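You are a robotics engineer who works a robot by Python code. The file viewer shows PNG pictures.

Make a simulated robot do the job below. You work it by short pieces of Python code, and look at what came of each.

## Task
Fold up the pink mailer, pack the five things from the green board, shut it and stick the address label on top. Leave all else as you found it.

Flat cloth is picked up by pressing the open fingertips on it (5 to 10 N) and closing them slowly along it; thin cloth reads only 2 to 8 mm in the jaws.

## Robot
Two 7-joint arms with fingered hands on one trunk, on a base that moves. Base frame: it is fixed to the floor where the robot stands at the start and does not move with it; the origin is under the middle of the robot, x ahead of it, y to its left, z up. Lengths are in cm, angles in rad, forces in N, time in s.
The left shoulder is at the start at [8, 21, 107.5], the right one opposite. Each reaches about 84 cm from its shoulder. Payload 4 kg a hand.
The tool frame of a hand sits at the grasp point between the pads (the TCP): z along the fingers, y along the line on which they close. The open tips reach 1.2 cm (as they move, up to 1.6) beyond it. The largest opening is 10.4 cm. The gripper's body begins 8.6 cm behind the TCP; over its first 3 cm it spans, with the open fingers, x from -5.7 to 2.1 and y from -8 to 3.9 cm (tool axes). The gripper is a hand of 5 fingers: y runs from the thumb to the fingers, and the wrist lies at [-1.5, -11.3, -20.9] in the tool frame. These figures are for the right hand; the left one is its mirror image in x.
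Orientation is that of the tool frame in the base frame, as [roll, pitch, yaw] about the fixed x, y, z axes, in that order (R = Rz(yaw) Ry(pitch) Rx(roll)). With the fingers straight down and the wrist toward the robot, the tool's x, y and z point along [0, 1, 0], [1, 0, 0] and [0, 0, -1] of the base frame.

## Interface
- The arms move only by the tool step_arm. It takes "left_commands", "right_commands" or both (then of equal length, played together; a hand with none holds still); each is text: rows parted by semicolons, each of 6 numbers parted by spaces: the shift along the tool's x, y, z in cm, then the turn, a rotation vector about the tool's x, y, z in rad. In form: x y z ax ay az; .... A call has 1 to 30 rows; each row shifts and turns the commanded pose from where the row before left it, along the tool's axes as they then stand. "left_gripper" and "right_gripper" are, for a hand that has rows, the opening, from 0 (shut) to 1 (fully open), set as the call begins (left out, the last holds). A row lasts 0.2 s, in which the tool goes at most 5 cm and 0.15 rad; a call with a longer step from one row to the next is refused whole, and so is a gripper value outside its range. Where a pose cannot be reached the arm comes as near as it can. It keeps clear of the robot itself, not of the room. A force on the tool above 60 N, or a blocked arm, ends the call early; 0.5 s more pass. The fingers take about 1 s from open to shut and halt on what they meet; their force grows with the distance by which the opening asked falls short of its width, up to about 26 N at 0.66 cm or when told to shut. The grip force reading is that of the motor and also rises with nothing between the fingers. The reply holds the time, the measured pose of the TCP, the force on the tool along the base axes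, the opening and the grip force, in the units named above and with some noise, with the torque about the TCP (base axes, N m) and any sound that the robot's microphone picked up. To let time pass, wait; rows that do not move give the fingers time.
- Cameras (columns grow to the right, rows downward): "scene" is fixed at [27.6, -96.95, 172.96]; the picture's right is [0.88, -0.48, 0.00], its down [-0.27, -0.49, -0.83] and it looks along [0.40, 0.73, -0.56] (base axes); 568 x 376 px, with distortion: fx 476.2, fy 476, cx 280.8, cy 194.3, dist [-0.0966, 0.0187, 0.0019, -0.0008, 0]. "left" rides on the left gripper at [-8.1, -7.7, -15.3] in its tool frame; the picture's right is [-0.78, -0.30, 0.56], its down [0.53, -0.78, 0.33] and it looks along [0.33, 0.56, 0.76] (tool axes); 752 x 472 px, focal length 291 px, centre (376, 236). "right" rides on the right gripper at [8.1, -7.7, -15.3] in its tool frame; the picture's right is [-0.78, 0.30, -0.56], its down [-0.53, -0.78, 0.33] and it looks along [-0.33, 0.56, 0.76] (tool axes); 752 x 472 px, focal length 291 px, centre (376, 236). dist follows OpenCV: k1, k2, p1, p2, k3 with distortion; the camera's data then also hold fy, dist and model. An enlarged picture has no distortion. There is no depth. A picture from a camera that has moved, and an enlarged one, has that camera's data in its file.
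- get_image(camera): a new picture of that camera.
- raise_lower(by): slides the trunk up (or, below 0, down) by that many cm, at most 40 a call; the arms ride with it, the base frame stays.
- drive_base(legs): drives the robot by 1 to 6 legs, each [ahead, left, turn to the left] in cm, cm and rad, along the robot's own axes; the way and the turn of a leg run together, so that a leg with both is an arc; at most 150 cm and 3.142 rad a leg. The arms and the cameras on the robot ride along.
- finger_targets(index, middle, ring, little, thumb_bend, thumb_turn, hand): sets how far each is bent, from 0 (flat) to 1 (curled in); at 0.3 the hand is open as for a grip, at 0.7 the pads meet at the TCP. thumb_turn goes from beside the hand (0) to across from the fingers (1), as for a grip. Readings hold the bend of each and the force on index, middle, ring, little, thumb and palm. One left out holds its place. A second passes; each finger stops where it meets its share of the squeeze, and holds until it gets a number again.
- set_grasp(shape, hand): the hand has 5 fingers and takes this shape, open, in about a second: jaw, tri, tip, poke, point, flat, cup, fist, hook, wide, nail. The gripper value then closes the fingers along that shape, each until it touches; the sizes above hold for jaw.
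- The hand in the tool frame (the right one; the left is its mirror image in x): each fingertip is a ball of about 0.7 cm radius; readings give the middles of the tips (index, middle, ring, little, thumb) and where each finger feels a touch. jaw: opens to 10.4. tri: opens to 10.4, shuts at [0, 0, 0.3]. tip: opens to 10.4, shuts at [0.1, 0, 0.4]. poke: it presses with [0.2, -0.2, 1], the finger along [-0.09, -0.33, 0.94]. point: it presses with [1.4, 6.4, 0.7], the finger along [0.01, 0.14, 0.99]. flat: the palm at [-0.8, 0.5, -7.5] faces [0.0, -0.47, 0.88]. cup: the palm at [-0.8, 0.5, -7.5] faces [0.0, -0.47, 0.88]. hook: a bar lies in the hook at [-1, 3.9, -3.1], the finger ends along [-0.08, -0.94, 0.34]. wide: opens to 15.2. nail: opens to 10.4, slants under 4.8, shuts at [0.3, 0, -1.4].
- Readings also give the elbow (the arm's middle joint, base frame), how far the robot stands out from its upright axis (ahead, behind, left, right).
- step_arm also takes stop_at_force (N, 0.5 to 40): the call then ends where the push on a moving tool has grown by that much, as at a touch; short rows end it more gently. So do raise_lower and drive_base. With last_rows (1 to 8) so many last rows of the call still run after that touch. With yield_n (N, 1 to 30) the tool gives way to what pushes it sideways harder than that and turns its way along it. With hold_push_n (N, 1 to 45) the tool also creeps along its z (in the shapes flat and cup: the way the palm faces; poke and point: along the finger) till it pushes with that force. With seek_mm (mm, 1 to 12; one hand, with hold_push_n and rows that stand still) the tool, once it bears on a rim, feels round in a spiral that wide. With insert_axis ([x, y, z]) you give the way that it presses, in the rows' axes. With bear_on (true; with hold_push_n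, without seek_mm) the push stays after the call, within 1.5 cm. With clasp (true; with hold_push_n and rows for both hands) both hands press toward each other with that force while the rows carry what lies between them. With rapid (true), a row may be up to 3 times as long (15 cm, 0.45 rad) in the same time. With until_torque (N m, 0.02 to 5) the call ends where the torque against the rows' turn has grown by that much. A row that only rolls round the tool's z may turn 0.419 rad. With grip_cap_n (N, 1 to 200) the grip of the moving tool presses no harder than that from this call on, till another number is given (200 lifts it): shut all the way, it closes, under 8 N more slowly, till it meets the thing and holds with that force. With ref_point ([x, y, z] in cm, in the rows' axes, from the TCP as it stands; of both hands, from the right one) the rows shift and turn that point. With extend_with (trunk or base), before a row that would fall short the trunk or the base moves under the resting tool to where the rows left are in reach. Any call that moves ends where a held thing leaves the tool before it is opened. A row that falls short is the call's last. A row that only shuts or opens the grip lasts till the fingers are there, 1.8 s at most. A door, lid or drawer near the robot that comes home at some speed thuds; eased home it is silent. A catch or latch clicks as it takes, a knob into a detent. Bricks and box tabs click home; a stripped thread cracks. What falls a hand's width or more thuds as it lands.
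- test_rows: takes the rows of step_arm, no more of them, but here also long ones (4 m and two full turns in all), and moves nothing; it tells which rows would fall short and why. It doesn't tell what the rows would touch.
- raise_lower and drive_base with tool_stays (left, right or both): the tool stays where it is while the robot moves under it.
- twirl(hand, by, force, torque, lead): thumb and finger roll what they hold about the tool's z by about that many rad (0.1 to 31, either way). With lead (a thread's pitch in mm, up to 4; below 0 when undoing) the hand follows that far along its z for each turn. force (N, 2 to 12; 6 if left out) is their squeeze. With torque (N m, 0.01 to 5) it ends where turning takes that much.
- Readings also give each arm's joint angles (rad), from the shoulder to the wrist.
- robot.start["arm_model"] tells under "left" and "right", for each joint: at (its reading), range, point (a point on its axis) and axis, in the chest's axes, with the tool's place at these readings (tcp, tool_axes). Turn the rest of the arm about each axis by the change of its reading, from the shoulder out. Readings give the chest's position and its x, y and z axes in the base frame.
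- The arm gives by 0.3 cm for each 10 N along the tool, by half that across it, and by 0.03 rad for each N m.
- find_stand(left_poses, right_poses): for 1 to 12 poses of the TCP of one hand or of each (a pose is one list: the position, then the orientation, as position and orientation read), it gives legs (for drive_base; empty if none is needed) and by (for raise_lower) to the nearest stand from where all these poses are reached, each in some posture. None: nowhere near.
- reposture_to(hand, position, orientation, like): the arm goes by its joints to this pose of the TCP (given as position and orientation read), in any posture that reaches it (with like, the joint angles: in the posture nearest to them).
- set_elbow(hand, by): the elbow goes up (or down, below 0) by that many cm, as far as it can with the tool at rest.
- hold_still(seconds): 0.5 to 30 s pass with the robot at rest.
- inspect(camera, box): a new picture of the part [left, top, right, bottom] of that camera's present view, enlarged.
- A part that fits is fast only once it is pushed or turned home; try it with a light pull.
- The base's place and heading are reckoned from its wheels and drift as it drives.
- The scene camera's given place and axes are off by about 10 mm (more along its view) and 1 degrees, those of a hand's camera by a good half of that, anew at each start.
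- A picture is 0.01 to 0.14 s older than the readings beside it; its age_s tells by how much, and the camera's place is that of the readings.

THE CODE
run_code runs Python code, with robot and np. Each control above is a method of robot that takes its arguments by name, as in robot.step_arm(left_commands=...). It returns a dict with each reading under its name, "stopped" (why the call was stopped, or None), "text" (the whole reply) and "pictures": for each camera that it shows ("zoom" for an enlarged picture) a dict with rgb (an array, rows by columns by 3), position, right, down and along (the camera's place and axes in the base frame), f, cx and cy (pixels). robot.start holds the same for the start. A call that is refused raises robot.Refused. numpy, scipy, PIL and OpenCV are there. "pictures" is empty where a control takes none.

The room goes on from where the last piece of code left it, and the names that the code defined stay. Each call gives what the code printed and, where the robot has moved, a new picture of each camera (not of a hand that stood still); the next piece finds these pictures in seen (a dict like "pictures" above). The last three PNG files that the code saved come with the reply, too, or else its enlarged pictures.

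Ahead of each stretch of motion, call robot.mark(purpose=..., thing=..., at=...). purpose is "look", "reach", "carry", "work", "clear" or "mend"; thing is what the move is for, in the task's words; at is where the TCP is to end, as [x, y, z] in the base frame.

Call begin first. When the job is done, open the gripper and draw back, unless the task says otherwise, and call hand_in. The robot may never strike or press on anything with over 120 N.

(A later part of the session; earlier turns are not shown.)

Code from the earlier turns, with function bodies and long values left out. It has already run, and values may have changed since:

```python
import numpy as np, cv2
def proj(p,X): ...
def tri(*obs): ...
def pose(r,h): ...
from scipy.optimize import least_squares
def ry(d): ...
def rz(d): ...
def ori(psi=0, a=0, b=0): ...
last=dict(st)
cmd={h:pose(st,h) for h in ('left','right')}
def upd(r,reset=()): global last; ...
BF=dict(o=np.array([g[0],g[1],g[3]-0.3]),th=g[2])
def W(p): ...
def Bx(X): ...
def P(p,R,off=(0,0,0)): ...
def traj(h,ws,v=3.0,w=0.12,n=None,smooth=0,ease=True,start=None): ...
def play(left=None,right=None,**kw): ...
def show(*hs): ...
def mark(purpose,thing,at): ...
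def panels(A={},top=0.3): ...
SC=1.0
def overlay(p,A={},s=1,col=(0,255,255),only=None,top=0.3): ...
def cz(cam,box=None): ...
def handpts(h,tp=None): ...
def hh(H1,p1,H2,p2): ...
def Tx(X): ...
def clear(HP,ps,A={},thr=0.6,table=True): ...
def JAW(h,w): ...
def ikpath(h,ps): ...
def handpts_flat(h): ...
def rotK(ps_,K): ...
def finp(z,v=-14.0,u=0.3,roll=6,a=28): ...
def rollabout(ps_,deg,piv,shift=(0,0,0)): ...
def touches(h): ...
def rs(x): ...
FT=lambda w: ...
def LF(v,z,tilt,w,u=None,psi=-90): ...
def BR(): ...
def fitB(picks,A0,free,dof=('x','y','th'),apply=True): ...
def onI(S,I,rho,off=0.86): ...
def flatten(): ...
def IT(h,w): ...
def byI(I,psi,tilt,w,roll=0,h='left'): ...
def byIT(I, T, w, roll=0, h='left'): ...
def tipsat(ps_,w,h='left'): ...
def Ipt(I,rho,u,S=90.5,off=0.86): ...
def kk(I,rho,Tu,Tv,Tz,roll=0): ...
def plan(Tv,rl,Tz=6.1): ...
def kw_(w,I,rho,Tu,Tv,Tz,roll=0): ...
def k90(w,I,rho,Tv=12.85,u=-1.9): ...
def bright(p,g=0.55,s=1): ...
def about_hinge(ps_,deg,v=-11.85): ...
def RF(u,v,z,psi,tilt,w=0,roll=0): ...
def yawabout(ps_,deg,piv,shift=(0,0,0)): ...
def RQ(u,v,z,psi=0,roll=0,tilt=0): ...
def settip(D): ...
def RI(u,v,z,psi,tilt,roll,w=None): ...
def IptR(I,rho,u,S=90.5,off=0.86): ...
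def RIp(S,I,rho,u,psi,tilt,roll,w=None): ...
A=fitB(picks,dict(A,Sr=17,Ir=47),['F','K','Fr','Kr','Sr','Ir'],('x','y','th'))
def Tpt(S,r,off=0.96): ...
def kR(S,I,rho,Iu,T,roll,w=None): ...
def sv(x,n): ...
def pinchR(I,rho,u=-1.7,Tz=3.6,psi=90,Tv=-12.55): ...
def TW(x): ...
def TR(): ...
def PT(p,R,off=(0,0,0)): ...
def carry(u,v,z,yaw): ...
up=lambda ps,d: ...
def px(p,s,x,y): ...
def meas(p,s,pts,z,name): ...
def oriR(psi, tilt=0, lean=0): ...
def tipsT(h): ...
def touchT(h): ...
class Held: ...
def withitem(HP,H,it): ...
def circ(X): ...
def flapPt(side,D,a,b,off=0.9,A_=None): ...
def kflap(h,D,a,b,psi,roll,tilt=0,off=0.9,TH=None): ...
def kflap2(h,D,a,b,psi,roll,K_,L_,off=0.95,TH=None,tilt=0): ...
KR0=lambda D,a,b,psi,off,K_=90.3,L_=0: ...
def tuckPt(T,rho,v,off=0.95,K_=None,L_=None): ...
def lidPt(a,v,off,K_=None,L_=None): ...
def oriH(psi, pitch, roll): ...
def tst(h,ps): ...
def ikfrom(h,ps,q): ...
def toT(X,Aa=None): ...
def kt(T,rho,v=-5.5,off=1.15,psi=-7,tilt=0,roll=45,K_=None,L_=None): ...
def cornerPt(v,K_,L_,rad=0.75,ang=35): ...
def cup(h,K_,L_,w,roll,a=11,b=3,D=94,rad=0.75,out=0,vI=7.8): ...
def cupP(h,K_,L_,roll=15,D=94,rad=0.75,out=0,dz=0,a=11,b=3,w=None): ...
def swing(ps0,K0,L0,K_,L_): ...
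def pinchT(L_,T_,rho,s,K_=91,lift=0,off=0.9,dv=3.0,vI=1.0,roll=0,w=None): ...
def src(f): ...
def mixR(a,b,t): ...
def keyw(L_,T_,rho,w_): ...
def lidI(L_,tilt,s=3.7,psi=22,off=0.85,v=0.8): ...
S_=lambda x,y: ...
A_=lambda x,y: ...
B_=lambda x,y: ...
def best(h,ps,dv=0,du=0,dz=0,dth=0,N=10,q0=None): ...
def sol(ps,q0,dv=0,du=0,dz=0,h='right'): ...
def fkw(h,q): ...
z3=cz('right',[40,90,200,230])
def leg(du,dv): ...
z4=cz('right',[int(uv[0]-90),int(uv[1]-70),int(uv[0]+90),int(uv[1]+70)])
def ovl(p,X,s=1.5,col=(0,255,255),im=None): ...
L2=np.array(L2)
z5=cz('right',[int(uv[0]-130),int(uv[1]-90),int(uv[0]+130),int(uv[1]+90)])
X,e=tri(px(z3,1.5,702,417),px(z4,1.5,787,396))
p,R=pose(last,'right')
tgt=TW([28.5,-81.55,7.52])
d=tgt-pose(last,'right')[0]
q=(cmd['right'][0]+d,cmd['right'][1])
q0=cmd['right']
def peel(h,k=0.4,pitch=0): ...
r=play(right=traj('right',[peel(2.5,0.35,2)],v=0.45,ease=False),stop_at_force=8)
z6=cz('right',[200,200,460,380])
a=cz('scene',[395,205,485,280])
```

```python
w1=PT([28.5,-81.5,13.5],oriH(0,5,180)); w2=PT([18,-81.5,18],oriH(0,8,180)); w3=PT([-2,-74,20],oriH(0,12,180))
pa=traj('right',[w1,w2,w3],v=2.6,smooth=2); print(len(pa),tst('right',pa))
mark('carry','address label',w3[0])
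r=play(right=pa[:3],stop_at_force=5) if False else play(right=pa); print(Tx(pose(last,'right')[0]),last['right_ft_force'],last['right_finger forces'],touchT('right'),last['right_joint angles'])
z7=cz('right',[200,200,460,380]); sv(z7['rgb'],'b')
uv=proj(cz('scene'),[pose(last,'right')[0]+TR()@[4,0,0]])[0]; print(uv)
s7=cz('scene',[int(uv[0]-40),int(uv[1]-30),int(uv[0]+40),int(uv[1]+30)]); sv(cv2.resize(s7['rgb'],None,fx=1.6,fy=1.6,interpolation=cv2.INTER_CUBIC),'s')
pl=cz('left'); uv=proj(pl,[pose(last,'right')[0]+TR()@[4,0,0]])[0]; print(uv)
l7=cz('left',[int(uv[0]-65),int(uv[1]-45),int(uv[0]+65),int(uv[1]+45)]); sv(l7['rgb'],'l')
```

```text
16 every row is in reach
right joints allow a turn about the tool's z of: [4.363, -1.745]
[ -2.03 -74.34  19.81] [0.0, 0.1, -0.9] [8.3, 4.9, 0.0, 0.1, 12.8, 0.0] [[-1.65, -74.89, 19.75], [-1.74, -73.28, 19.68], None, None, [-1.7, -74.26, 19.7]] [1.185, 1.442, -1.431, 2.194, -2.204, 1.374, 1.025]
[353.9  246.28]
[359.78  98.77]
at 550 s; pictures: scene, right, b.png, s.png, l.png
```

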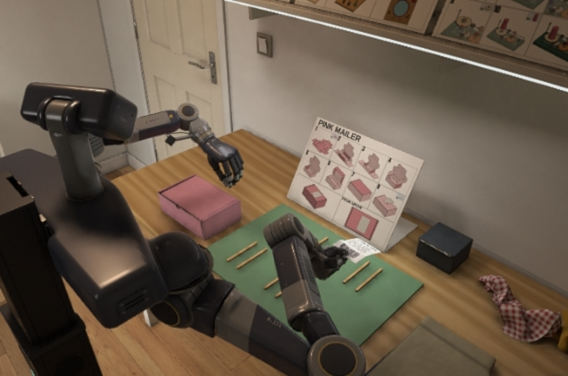

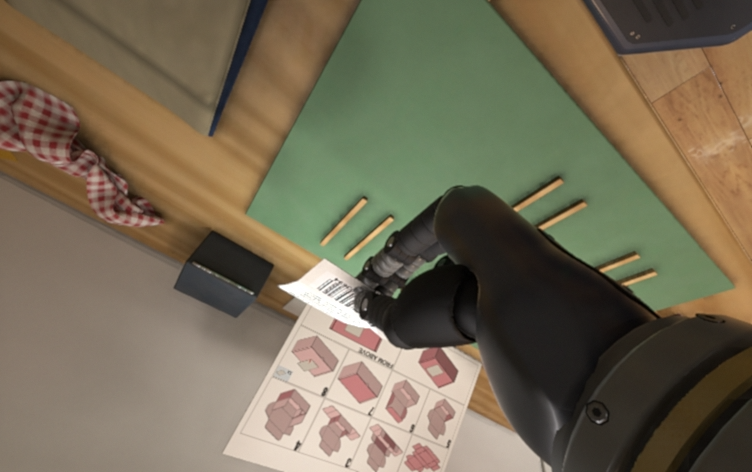

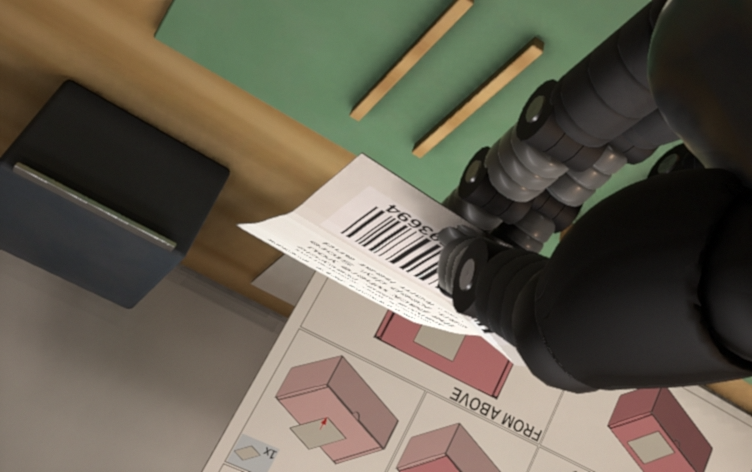

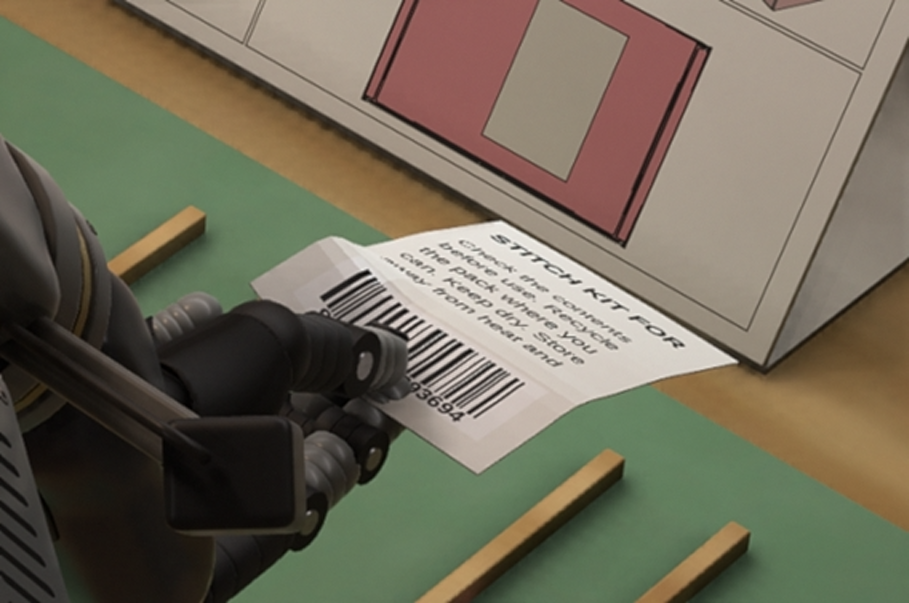

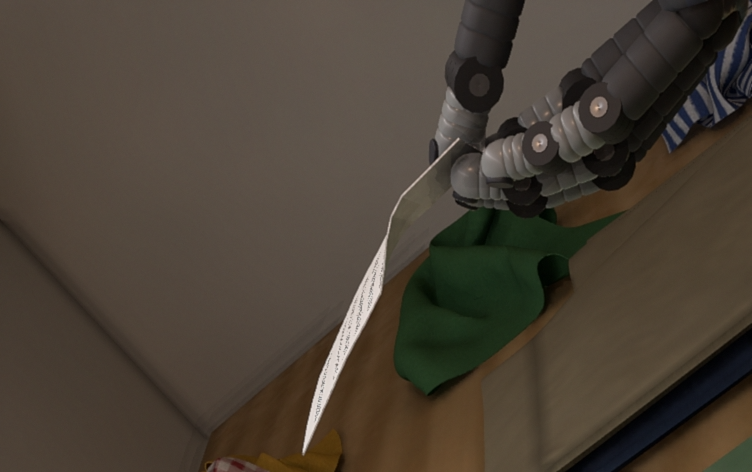

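```python
p,R=pose(last,'right')
ob={'BR':[(z7,1,238,224),(s7,1.6,738,363)],'kR':[(z7,1,292,213),(s7,1.6,578,406)],'FR':[(z7,1,363,155),(s7,1.6,478,473)],'BL':[(s7,1.6,500,221),(l7,1,305,453)],'FL':[(s7,1.6,251,285),(l7,1,459,138)],'kL':[(s7,1.6,330,237),(l7,1,402,194)],'kL2':[(s7,1.6,365,247),(l7,1,386,238)]}
LT={}
for k,o in ob.items():
    X,e=tri(*[px(*a) for a in o]); LT[k]=R.T@(X-p); print(k,Tx(X),'tool',LT[k],e)
for k in LT: print(k,proj(z7,[p+R@LT[k]])[0],proj(l7,[p+R@LT[k]])[0])
print(np.linalg.norm(LT['BR']-LT['BL']),np.linalg.norm(LT['FR']-LT['FL']),np.linalg.norm(LT['BR']-LT['kR']),np.linalg.norm(LT['FR']-LT['kR']))
```

```text
BR [  9.03 -77.79  16.04] tool [ 3.45  1.39 11.6 ] [0.14, 0.14]
kR [  1.95 -78.01  19.06] tool [ 3.67 -0.09  4.04] [0.16, 0.16]
FR [ -1.5  -77.85  18.9 ] tool [3.51 0.78 0.7 ] [0.13, 0.13]
BL [  8.   -70.82  16.79] tool [-3.52  0.87 10.44] [0.1, 0.1]
FL [ -2.63 -71.45  21.17] tool [-2.89 -1.2  -0.86] [0.07, 0.07]
kL [ -0.02 -71.59  21.11] tool [-2.75 -1.69  1.69] [0.21, 0.21]
kL2 [  1.23 -71.77  20.31] tool [-2.57 -1.17  3.09] [0.11, 0.11]
BR [237.25 220.11] [312.58 408.12]
kR [290.78 207.05] [399.67 224.51]
FR [362.81 149.8 ] [475.81 165.81]
BL [406.4  316.71] [302.2  452.66]
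FL [578.28 335.99] [456.87 137.82]
kL [506.67 359.91] [395.47 193.29]
kL2 [478.51 342.18] [382.71 237.63]
7.087523610883753 6.879735482406293 7.7079392692448865 3.4571796838579507
at 550 s; pictures: none, as the robot has not moved
```

```python
l8=cz('left',[335,95,385,145]); z8=cz('right',[265,250,395,350])
sv(bright(l8,0.8,1.5) if False else cv2.resize(l8['rgb'],None,fx=1.5,fy=1.5,interpolation=cv2.INTER_CUBIC),'l'); sv(cv2.resize(z8['rgb'],None,fx=1.5,fy=1.5,interpolation=cv2.INTER_CUBIC),'r')
for k,o in {'BR':[(z7,1,238,224),(l7,1,322,385)],'BL':[(z7,1,419,324),(l7,1,305,453)]}.items():
    X,e=tri(*[px(*a) for a in o]); print(k,Tx(X),'tool',R.T@(X-p),e)
```

```text
BR [  8.18 -77.86  16.55] tool [ 3.52  1.06 10.66] [0.09, 0.09]
BL [  7.78 -70.33  16.88] tool [-4.    0.83 10.2 ] [0.04, 0.04]
at 550 s; pictures: l.png, r.png
```

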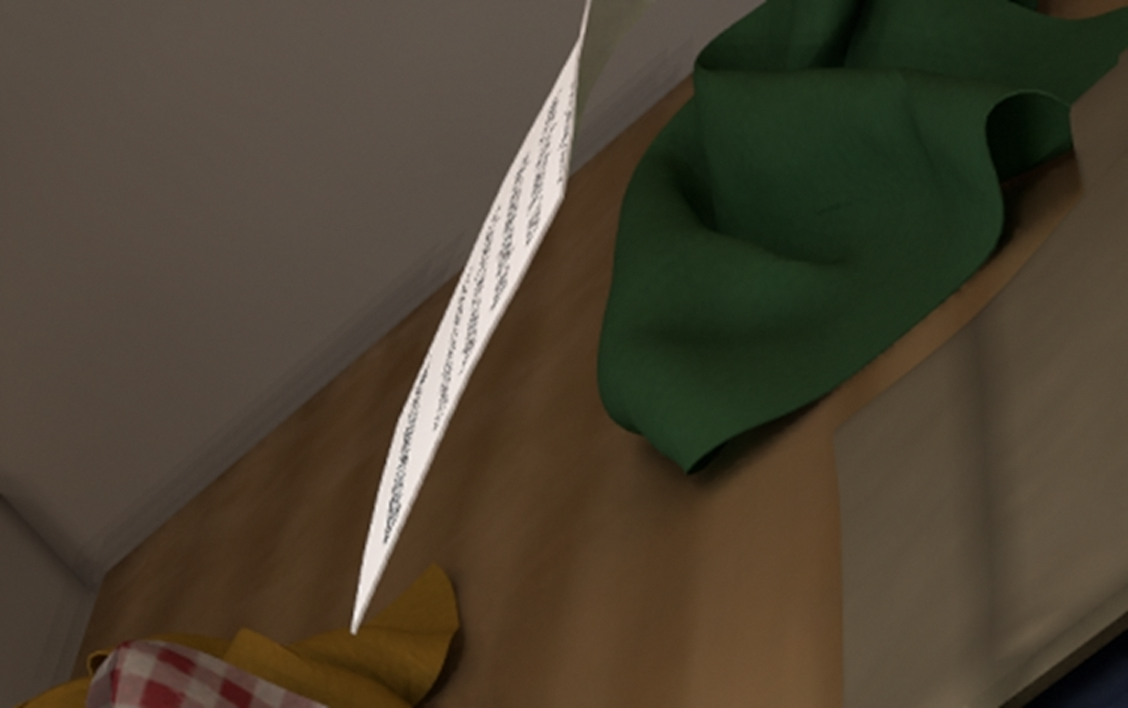

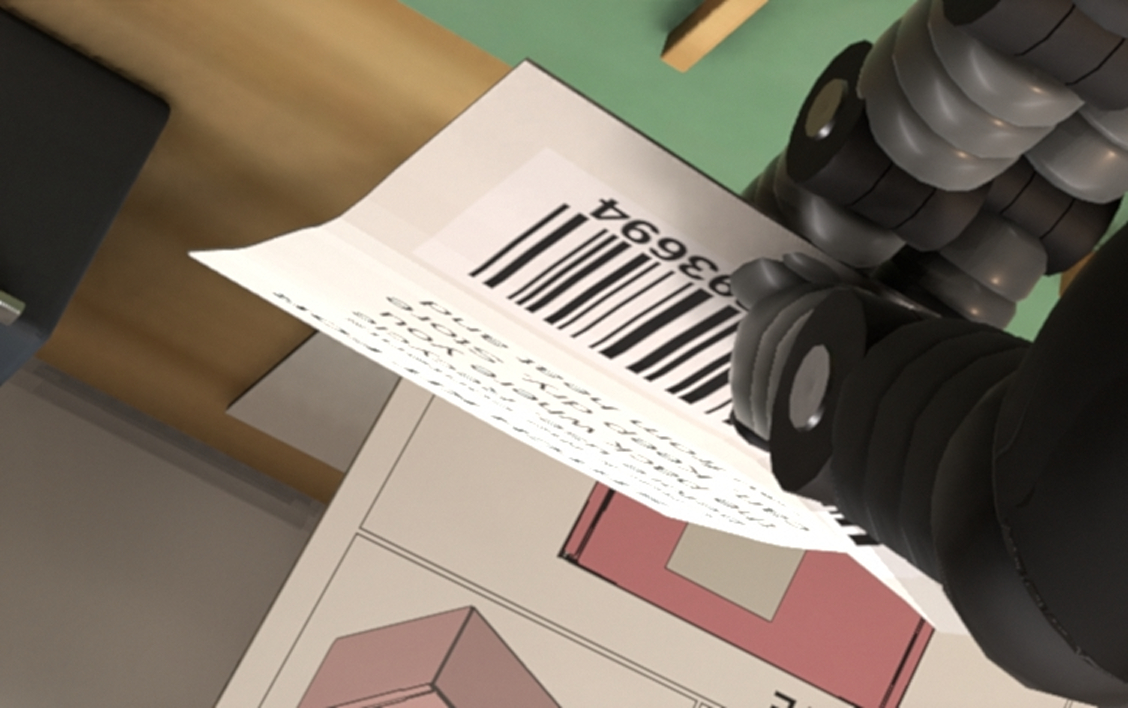

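```python
mark('carry','address label',pose(last,'right')[0]+TR()@[0,28,0])
r=robot.drive_base(legs=[leg(0,28)]); upd(r,['left','right']); print(r['stopped'],last['robot x, y, heading'],Tx(np.array(last['chest position'])),last['right_finger forces'])
A.update(K=91,L=90.5,T=90,Dl=90,Dr=90)
pl=cz('left'); uv=proj(pl,[W([0,0,6])])[0]; print(uv)
l9=cz('left',[400,170,700,420]); sv(overlay(l9,A,1.5,only=('L','F','Rl','Rr','Sl')),'l')
r9=cz('right'); sv(overlay(r9,A,1.5,only=('L','F','Rl','Rr','Sr')),'r')
```

```text
None [21.07, 10.06, 0.233] [-52.46 -22.28  33.8 ] [8.8, 5.1, 0.0, 0.0, 13.5, 0.0]
[459.48 254.59]
at 553 s; pictures: scene, right, left, l.png, r.png
```

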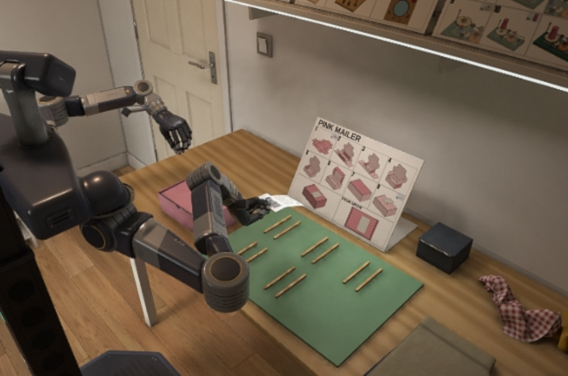

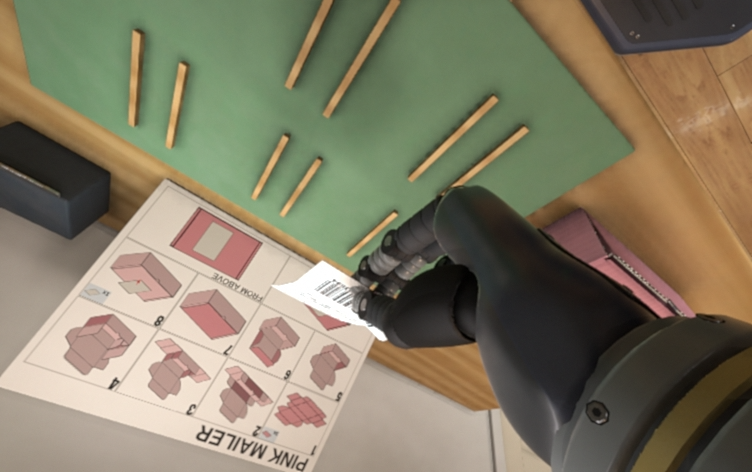

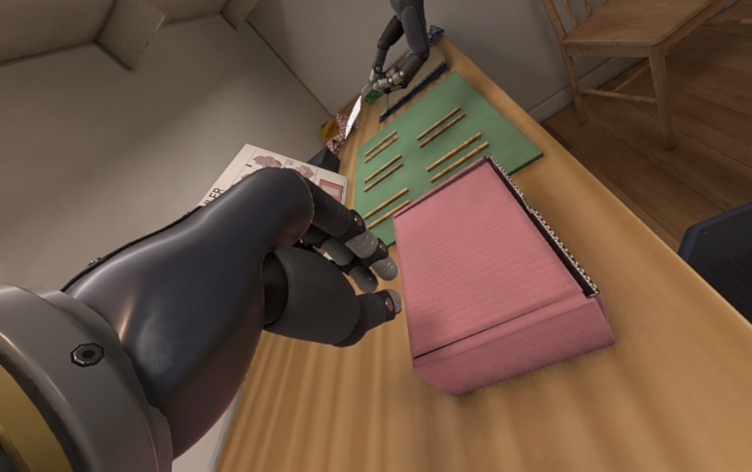

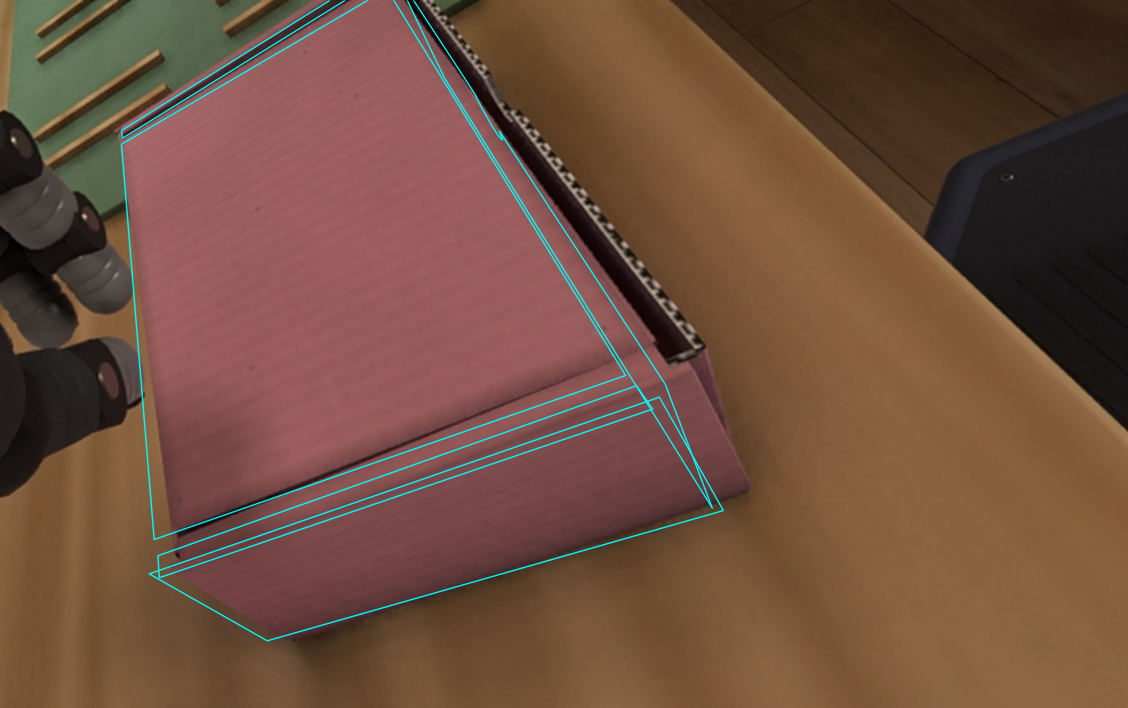

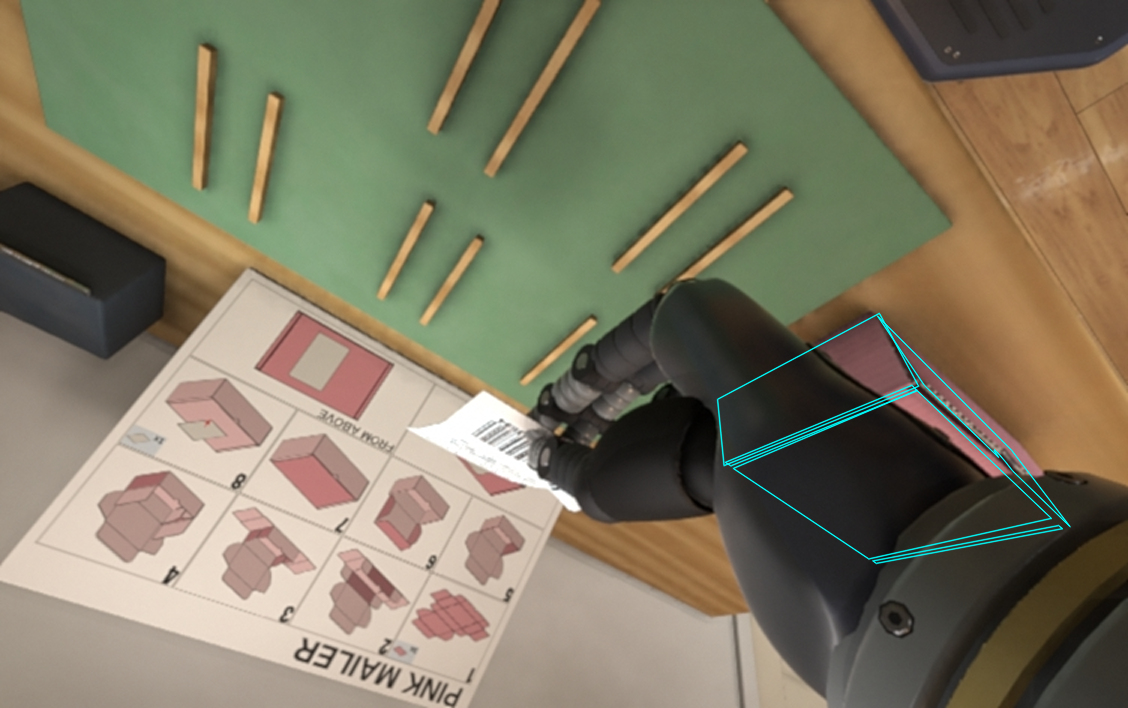

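```python
l10=cz('left',[370,130,650,410]); sv(cv2.resize(l10['rgb'],None,fx=1.5,fy=1.5,interpolation=cv2.INTER_CUBIC),'l')
print({k:np.round(v,2).tolist() for k,v in panels(A,0.0).items() if k in('Sl','L','Rl')},SC)
```

```text
{'L': [[7.51, -10.7, 7.95], [-7.34, -10.7, 7.56], [-7.34, 10.7, 7.56], [7.51, 10.7, 7.95]], 'Sl': [[-7.72, 12.0, 0.15], [7.72, 12.0, 0.15], [7.72, 12.13, 7.8], [-7.72, 12.13, 7.8]], 'Rl': [[-7.45, 11.99, 7.95], [7.45, 11.99, 7.95], [7.42, 11.29, 7.96], [-7.42, 11.29, 7.96]]} 1.0
at 553 s; pictures: l.png
```

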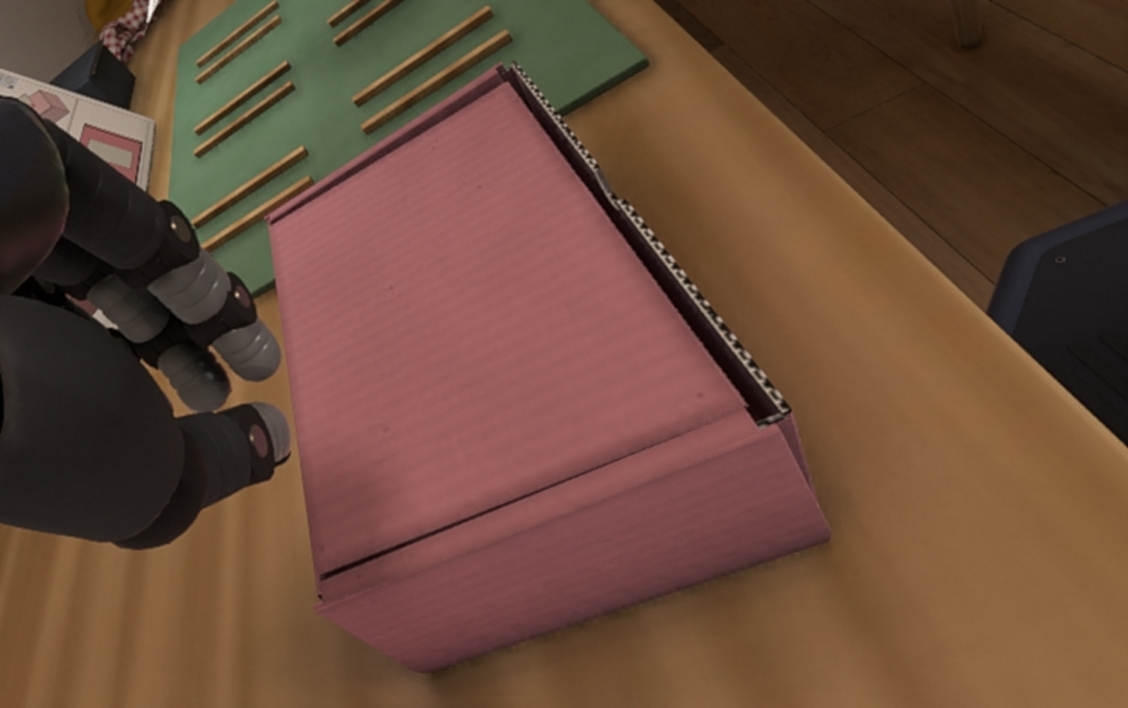

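```python
pk=[((830,538),(-7.72,12,0.05)),((427,673),(7.72,12,0.05)),((315,609),(7.72,12.0,7.8)),((781,430),(-7.72,12.0,7.8)),((264,217),(7.72,-12,7.8)),((500,65),(-7.5,-11.9,7.95))]
def rs(x):
    r=[]
    for (a,b),X in pk:
        Xw=W(rz(x[2])@np.array(X)+[x[0],x[1],x[3]]); dist=(Xw-l10['position'])@l10['along']
        r+=list((proj(l10,[Xw])[0]-[(a+.5)/1.5-.5,(b+.5)/1.5-.5])*dist/l10['f'])
    return np.r_[r,0.3*x[3]]
so=least_squares(rs,[0,0,0,0]); print(so.x,so.fun)
print(Tx(W([0,0,0])))
```

```text
[-0.52 -0.37  2.07 -0.12] [ 0.12  0.07 -0.13  0.04  0.13 -0.01 -0.08 -0.01  0.16 -0.05 -0.2  -0.04 -0.04]
[ -3.83 -14.23   0.08]
at 553 s; pictures: none, as the robot has not moved
```

```python
BF['o']=W([so.x[0],so.x[1],0]); BF['th']+=np.radians(so.x[2])
cmd['right']=pose(last,'right'); cmd['left']=pose(last,'left')
FE=np.array([-0.24,0.95,10.43]); zl=lambda u:7.74+0.025*u
hov=P([5.65,-2.05,zl(5.65)+1.6],oriH(-2.5,20,180),FE); print(Bx(hov[0]))
mid=P(Bx(hov[0])+[0,-7,3.5],oriH(-2,18,180))
pa=traj('right',[mid,hov],v=2.6,smooth=2); print(len(pa),tst('right',pa+[up(hov,-3)])); ikpath('right',pa)
print([Bx(q[0]+q[1]@FE).round(1).tolist() for q in pa[::2]], hh(handpts('left'),cmd['left'],handpts('right'),hov), Bx(cmd['left'][0]))
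mark('carry','address label',hov[0])
r=play(right=pa); show('right')
l11=cz('left',[370,130,650,410]); r11=cz('right',[200,170,480,400])
TG=np.array([[5.7,1.75,zl(5.7)],[-5.6,1.75,zl(-5.6)],[-5.6,-5.85,zl(-5.6)],[5.7,-5.85,zl(5.7)]])
sv(ovl(l11,[W(x) for x in TG],im=overlay(l11,A,1.5,col=(255,255,0),only=('L',),top=0)),'l'); sv(ovl(r11,[W(x) for x in TG],im=overlay(r11,A,1.5,col=(255,255,0),only=('L',),top=0)),'r')
```

```text
[-3.83 -1.88 13.94]
14 every row is in reach
right 0.4 0.4 0.4 0.4 0.4 0.4 0.4 0.4 0.4 0.4 0.4 0.4 0.4 0.5 [-0.05  1.71 -1.76  1.78 -2.03  1.52  1.88]
[[9.8, -31.4, 16.7], [9.0, -26.5, 16.0], [8.1, -21.6, 15.2], [7.2, -16.7, 14.5], [6.3, -11.8, 13.7], [5.8, -7.1, 12.3], [5.7, -3.0, 10.0]] (11.0, np.str_('idxtip'), np.str_('littip')) [ 2.81 12.56 19.03]
right joints allow a turn about the tool's z of: [1.047, -1.92]
right tcp [-3.51 -1.82 13.83] err [ 0.32  0.06 -0.11] 0.006 F [-0.3  0.4 -0.5] w 0.0 ff [8.0, 5.2, 0.0, 0.0, 12.9, 0.1] 
   idx [-3.31 -2.51 13.3 ] mid [-3.21 -0.55 13.2 ] th [-3.02 -1.84 14.15] q [-0.02  1.47 -1.56  1.79 -2.24  1.73  1.76]
at 556 s; pictures: scene, right, l.png, r.png
```

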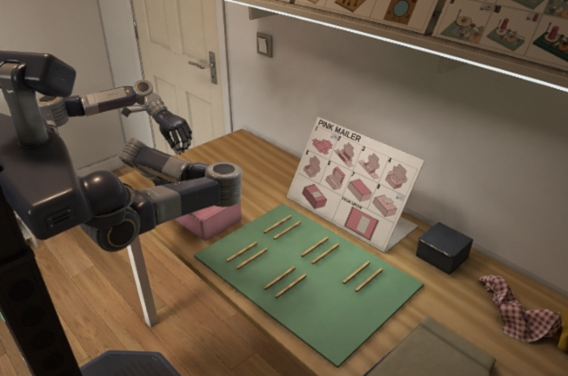

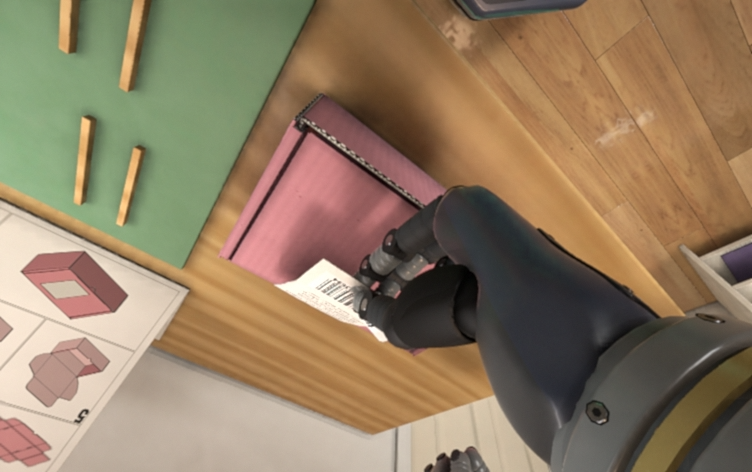

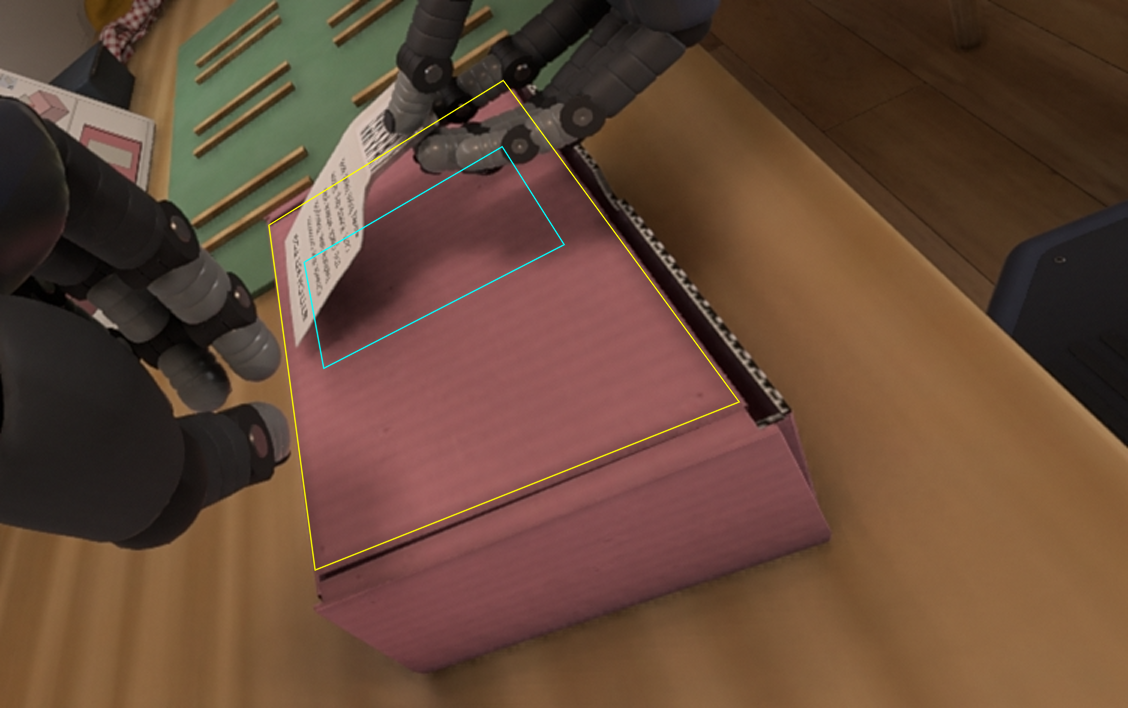

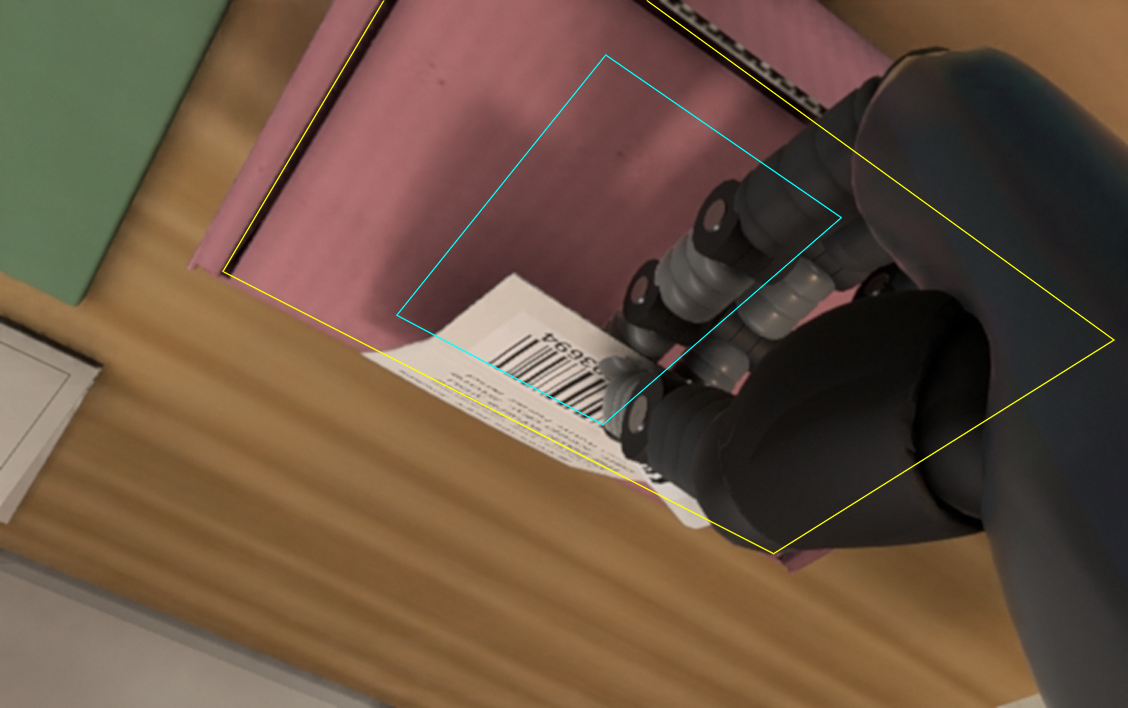

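```python
p,R=pose(last,'right')
for k,o in {'BR':[(r11,1.5,362,353),(l11,1.5,285,241)],'BL':[(r11,1.5,569,465),(l11,1.5,298,346)],'kR':[(r11,1.5,435,336),(l11,1.5,356,120)],'lidBR':[(r11,1.5,227,272),(l11,1.5,271,224)],'wallBR':[(r11,1.5,189,268),(l11,1.5,264,217)]}.items():
    X,e=tri(*[px(*a) for a in o]); print(k,Bx(X),'tool',R.T@(X-p),e)
print(Bx(p+R@FE))
```

```text
BR [ 5.83 -6.22  9.49] tool [ 3.93  0.84 10.46] [0.09, 0.09]
BL [6.13 1.16 9.41] tool [-3.46  0.93 10.42] [0.16, 0.16]
kR [-0.87 -5.95 13.33] tool [ 4.   -0.49  2.85] [0.15, 0.15]
lidBR [  7.33 -10.56   8.01] tool [ 8.19  1.66 12.57] [0.03, 0.03]
wallBR [  7.71 -11.49   8.15] tool [ 9.09  1.39 12.92] [0.08, 0.08]
[ 5.98 -2.06  9.39]
at 556 s; pictures: none, as the robot has not moved
```

```python
pc,Rc=cmd['right']; R3=rz(3)@Rc
t1=(pc+BR()@[-0.35,0,-0.6],R3); t2=(pc+BR()@[-0.35,0,-1.6],R3); t3=(pc+BR()@[-0.7,0,-2.75],R3)
print(clear(handpts('right',JAW('right',1.2)),t3,A,1.5))
pr_=traj('right',[t1,t2,t3],v=0.45,w=0.03); 
Rpin=ori(-90,2,0); wL=3.6
hovL=P([3.7,-2.05,11.8],Rpin); pinL=P([3.7,-2.05,zl(3.7)+0.9],Rpin)
pl_=traj('left',[P([3.7,2,15.5],Rpin),hovL],n=max(len(pr_),10),smooth=2); print(len(pr_),len(pl_),tst('left',pl_+[pinL]),tst('right',pr_))
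print(hh(handpts('left',JAW('left',wL)),pinL,handpts('right',JAW('right',1.2)),t3), tipsat(pinL,wL,'left'))
```

```text
{'F-ring': 0.2, 'F-lit': 1.2, 'F-idx': 0.3, 'F-idxtip': 1.4, 'F-littip': 1.2, 'F-midtip': 1.4, 'F-ringtip': 1.1, 'F-mid': -0.0, 'L-ring': 0.6, 'L-idx': 0.7, 'L-idxtip': 0.8, 'L-midtip': 0.5, 'L-ringtip': 0.6, 'L-mid': 0.4, 'T-ring': 0.6, 'T-idx': 0.8, 'T-idxtip': 1.1, 'T-midtip': 1.0, 'T-ringtip': 0.8, 'T-mid': 0.4}
8 10 every row is in reach every row is in reach
(5.9, np.str_('idx'), np.str_('thtip')) [[ 3.1  -4.58  8.44]
 [ 4.8  -4.58  8.4 ]
 [ 6.45 -4.67  8.82]
 [ 8.   -4.72 10.23]
 [ 3.7   0.51  8.36]]
at 556 s; pictures: scene
```

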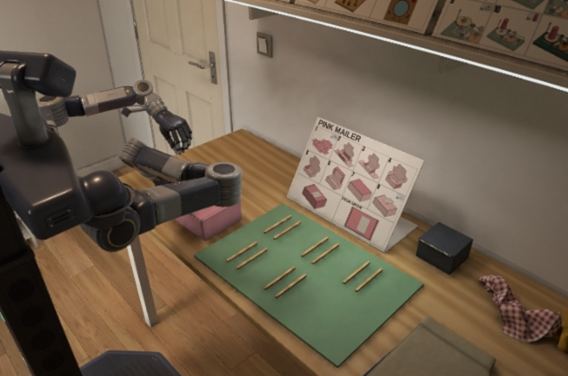

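```python
def pit(R,a): return BR()@ry(a)@BR().T@R
t2=(pc+BR()@[-0.35,0,-1.3],pit(R3,2)); t3=(pc+BR()@[-0.8,0,-2.3],pit(R3,8))
print(clear(handpts('right',JAW('right',1.2)),t3,A,1.5))
pr_=traj('right',[t1,t2,t3],n=10); print(tst('right',pr_))
mark('carry','address label',t3[0])
r=play(left=pl_,right=pr_,left_gripper=wL/10.4); show()
l12=cz('left'); r12=cz('right',[200,170,480,400])
sv(ovl(l12,[W(x) for x in TG]),'l'); sv(ovl(r12,[W(x) for x in TG]),'r')
```

```text
{'F-ringtip': 1.4, 'F-ring': 1.1, 'F-idx': 1.3, 'F-mid': 1.0, 'L-ring': 1.4, 'L-idx': 1.5, 'L-midtip': 1.3, 'L-ringtip': 1.4, 'L-mid': 1.2, 'T-ringtip': 1.5, 'T-ring': 1.4, 'T-midtip': 1.4, 'T-mid': 1.3}
every row is in reach
left joints allow a turn about the tool's z of: [2.967, -0.349]|right joints allow a turn about the tool's z of: [1.222, -2.269]
left tcp [ 3.76 -2.   11.9 ] err [0.06 0.05 0.1 ] 0.005 F [-0.55  0.26 -0.4 ] w 3.41 ff [0.0, 0.1, 0.0, 0.0, 0.0, 0.0] 
   idx [ 3.17 -4.56 11.64] mid [ 4.91 -4.51 11.63] th [ 3.72  0.55 11.54] q [ 0.56  1.69 -1.77  1.32 -0.83  0.97  2.12]
right tcp [-4.59 -1.83 11.47] err [ 0.03  0.05 -0.17] 0.003 F [ 0.59  0.98 -0.3 ] w 0.0 ff [8.4, 5.1, 0.0, 0.1, 13.7, 0.0] 
   idx [-4.43 -2.51 10.91] mid [-4.46 -0.55 10.82] th [-4.11 -1.91 11.88] q [ 0.02  1.43 -1.54  1.77 -2.15  1.67  1.66]
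at 558 s; pictures: scene, right, left, l.png, r.png
```

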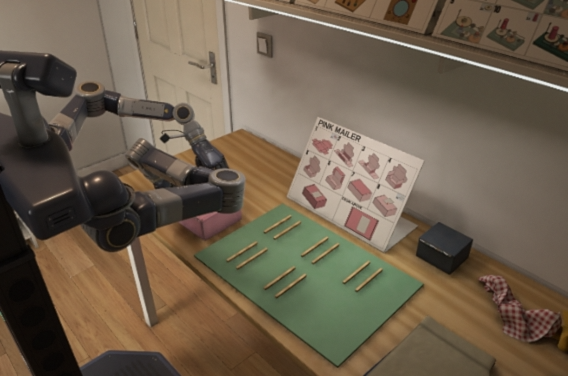

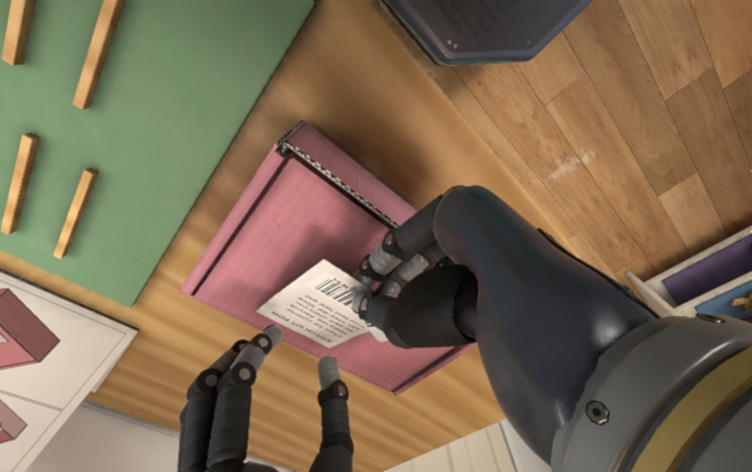

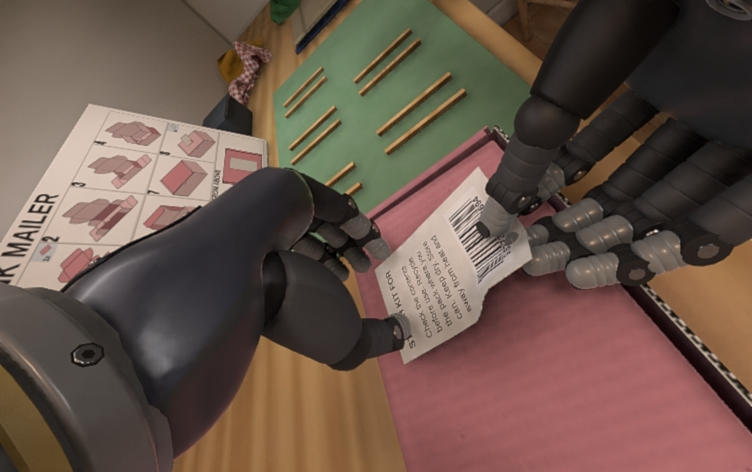

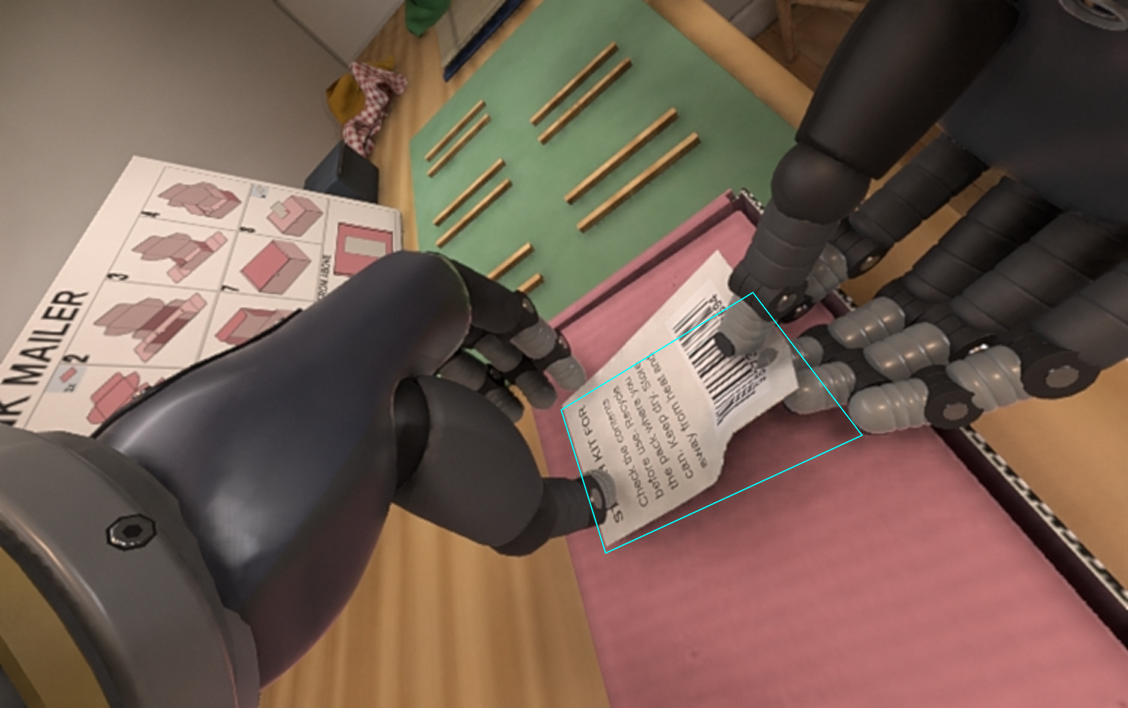

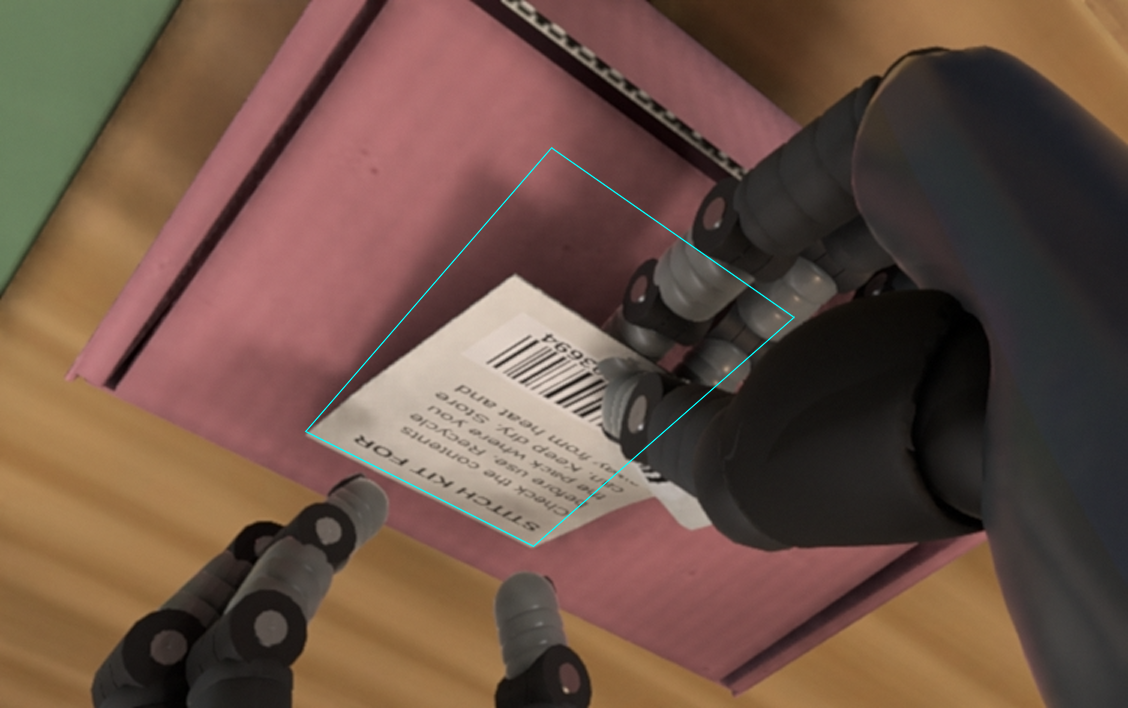

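```python
pinA=P([4.1,-2.05,zl(4.1)+1.9],Rpin); pinB=P([4.1,-2.05,zl(4.1)+0.2],Rpin)
t4=(cmd['right'][0]+BR()@[0.25,0,-0.15],cmd['right'][1])
mark('work','address label',pinB[0])
pl_=traj('left',[pinA],n=3,ease=False); pl_+=traj('left',[pinB],v=0.3,ease=False,start=pinA)
r=play(left=pl_,right=traj('right',[t4],n=4),stop_at_force=4); show(); print(touches('left'))
r=play(left=[cmd['left']]*3,hold_push_n=7,bear_on=True); show('left'); print(touches('left'))
l12=cz('left',[300,130,600,400]); r12=cz('right',[200,170,480,400])
sv(ovl(l12,[W(x) for x in TG]),'l'); sv(ovl(r12,[W(x) for x in TG]),'r')
```

```text
STOP: stopped in row 8 (left hand): the force on the tool changed by as much as was asked; the commanded pose now lies on the row's line, as far along as the tool got
left joints allow a turn about the tool's z of: [3.316, -0.349]|right joints allow a turn about the tool's z of: [1.222, -2.269]|stopped in row 8 (left hand): the force on the tool changed by as much as was asked; the commanded pose now lies on the row's line, as far along as the tool got
left tcp [ 4.   -1.99  9.24] err [0. 0. 0.] 0.000 F [ 0.11 -0.34  0.1 ] w 3.44 ff [0.0, 0.6, 0.1, 0.0, 0.1, 0.1] 
   idx [ 3.42 -4.55  8.98] mid [ 5.16 -4.49  8.97] th [3.96 0.56 8.88] q [ 0.55  1.64 -1.8   1.29 -0.85  0.94  2.09]
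right tcp [-4.07 -1.91 11.3 ] err [0. 0. 0.] 0.000 F [-0.06  0.54 -1.4 ] w 0.0 ff [9.3, 5.2, 0.1, 0.0, 14.2, 0.0] 
   idx [-3.92 -2.82 11.16] mid [-3.86 -0.97 10.62] th [-3.5  -1.96 11.85] q [ 0.02  1.43 -1.54  1.76 -2.15  1.66  1.65]
[None, array([ 5.46, -4.34,  8.15]), None, None, None]
left joints allow a turn about the tool's z of: [3.491, -0.524]
left tcp [ 4.   -2.13  9.12] err [0. 0. 0.] 0.000 F [-1.68  2.14  8.  ] w 3.51 ff [0.0, 3.2, 0.0, 0.1, 5.1, 0.0] 
   idx [ 3.41 -4.69  8.86] mid [ 5.15 -4.64  8.85] th [4.09 0.58 8.67] q [ 0.54  1.64 -1.81  1.29 -0.85  0.94  2.09]
[None, array([ 5.43, -4.48,  7.98]), None, None, array([3.68, 0.82, 7.83])]
at 562 s; pictures: scene, right, left, l.png, r.png
```

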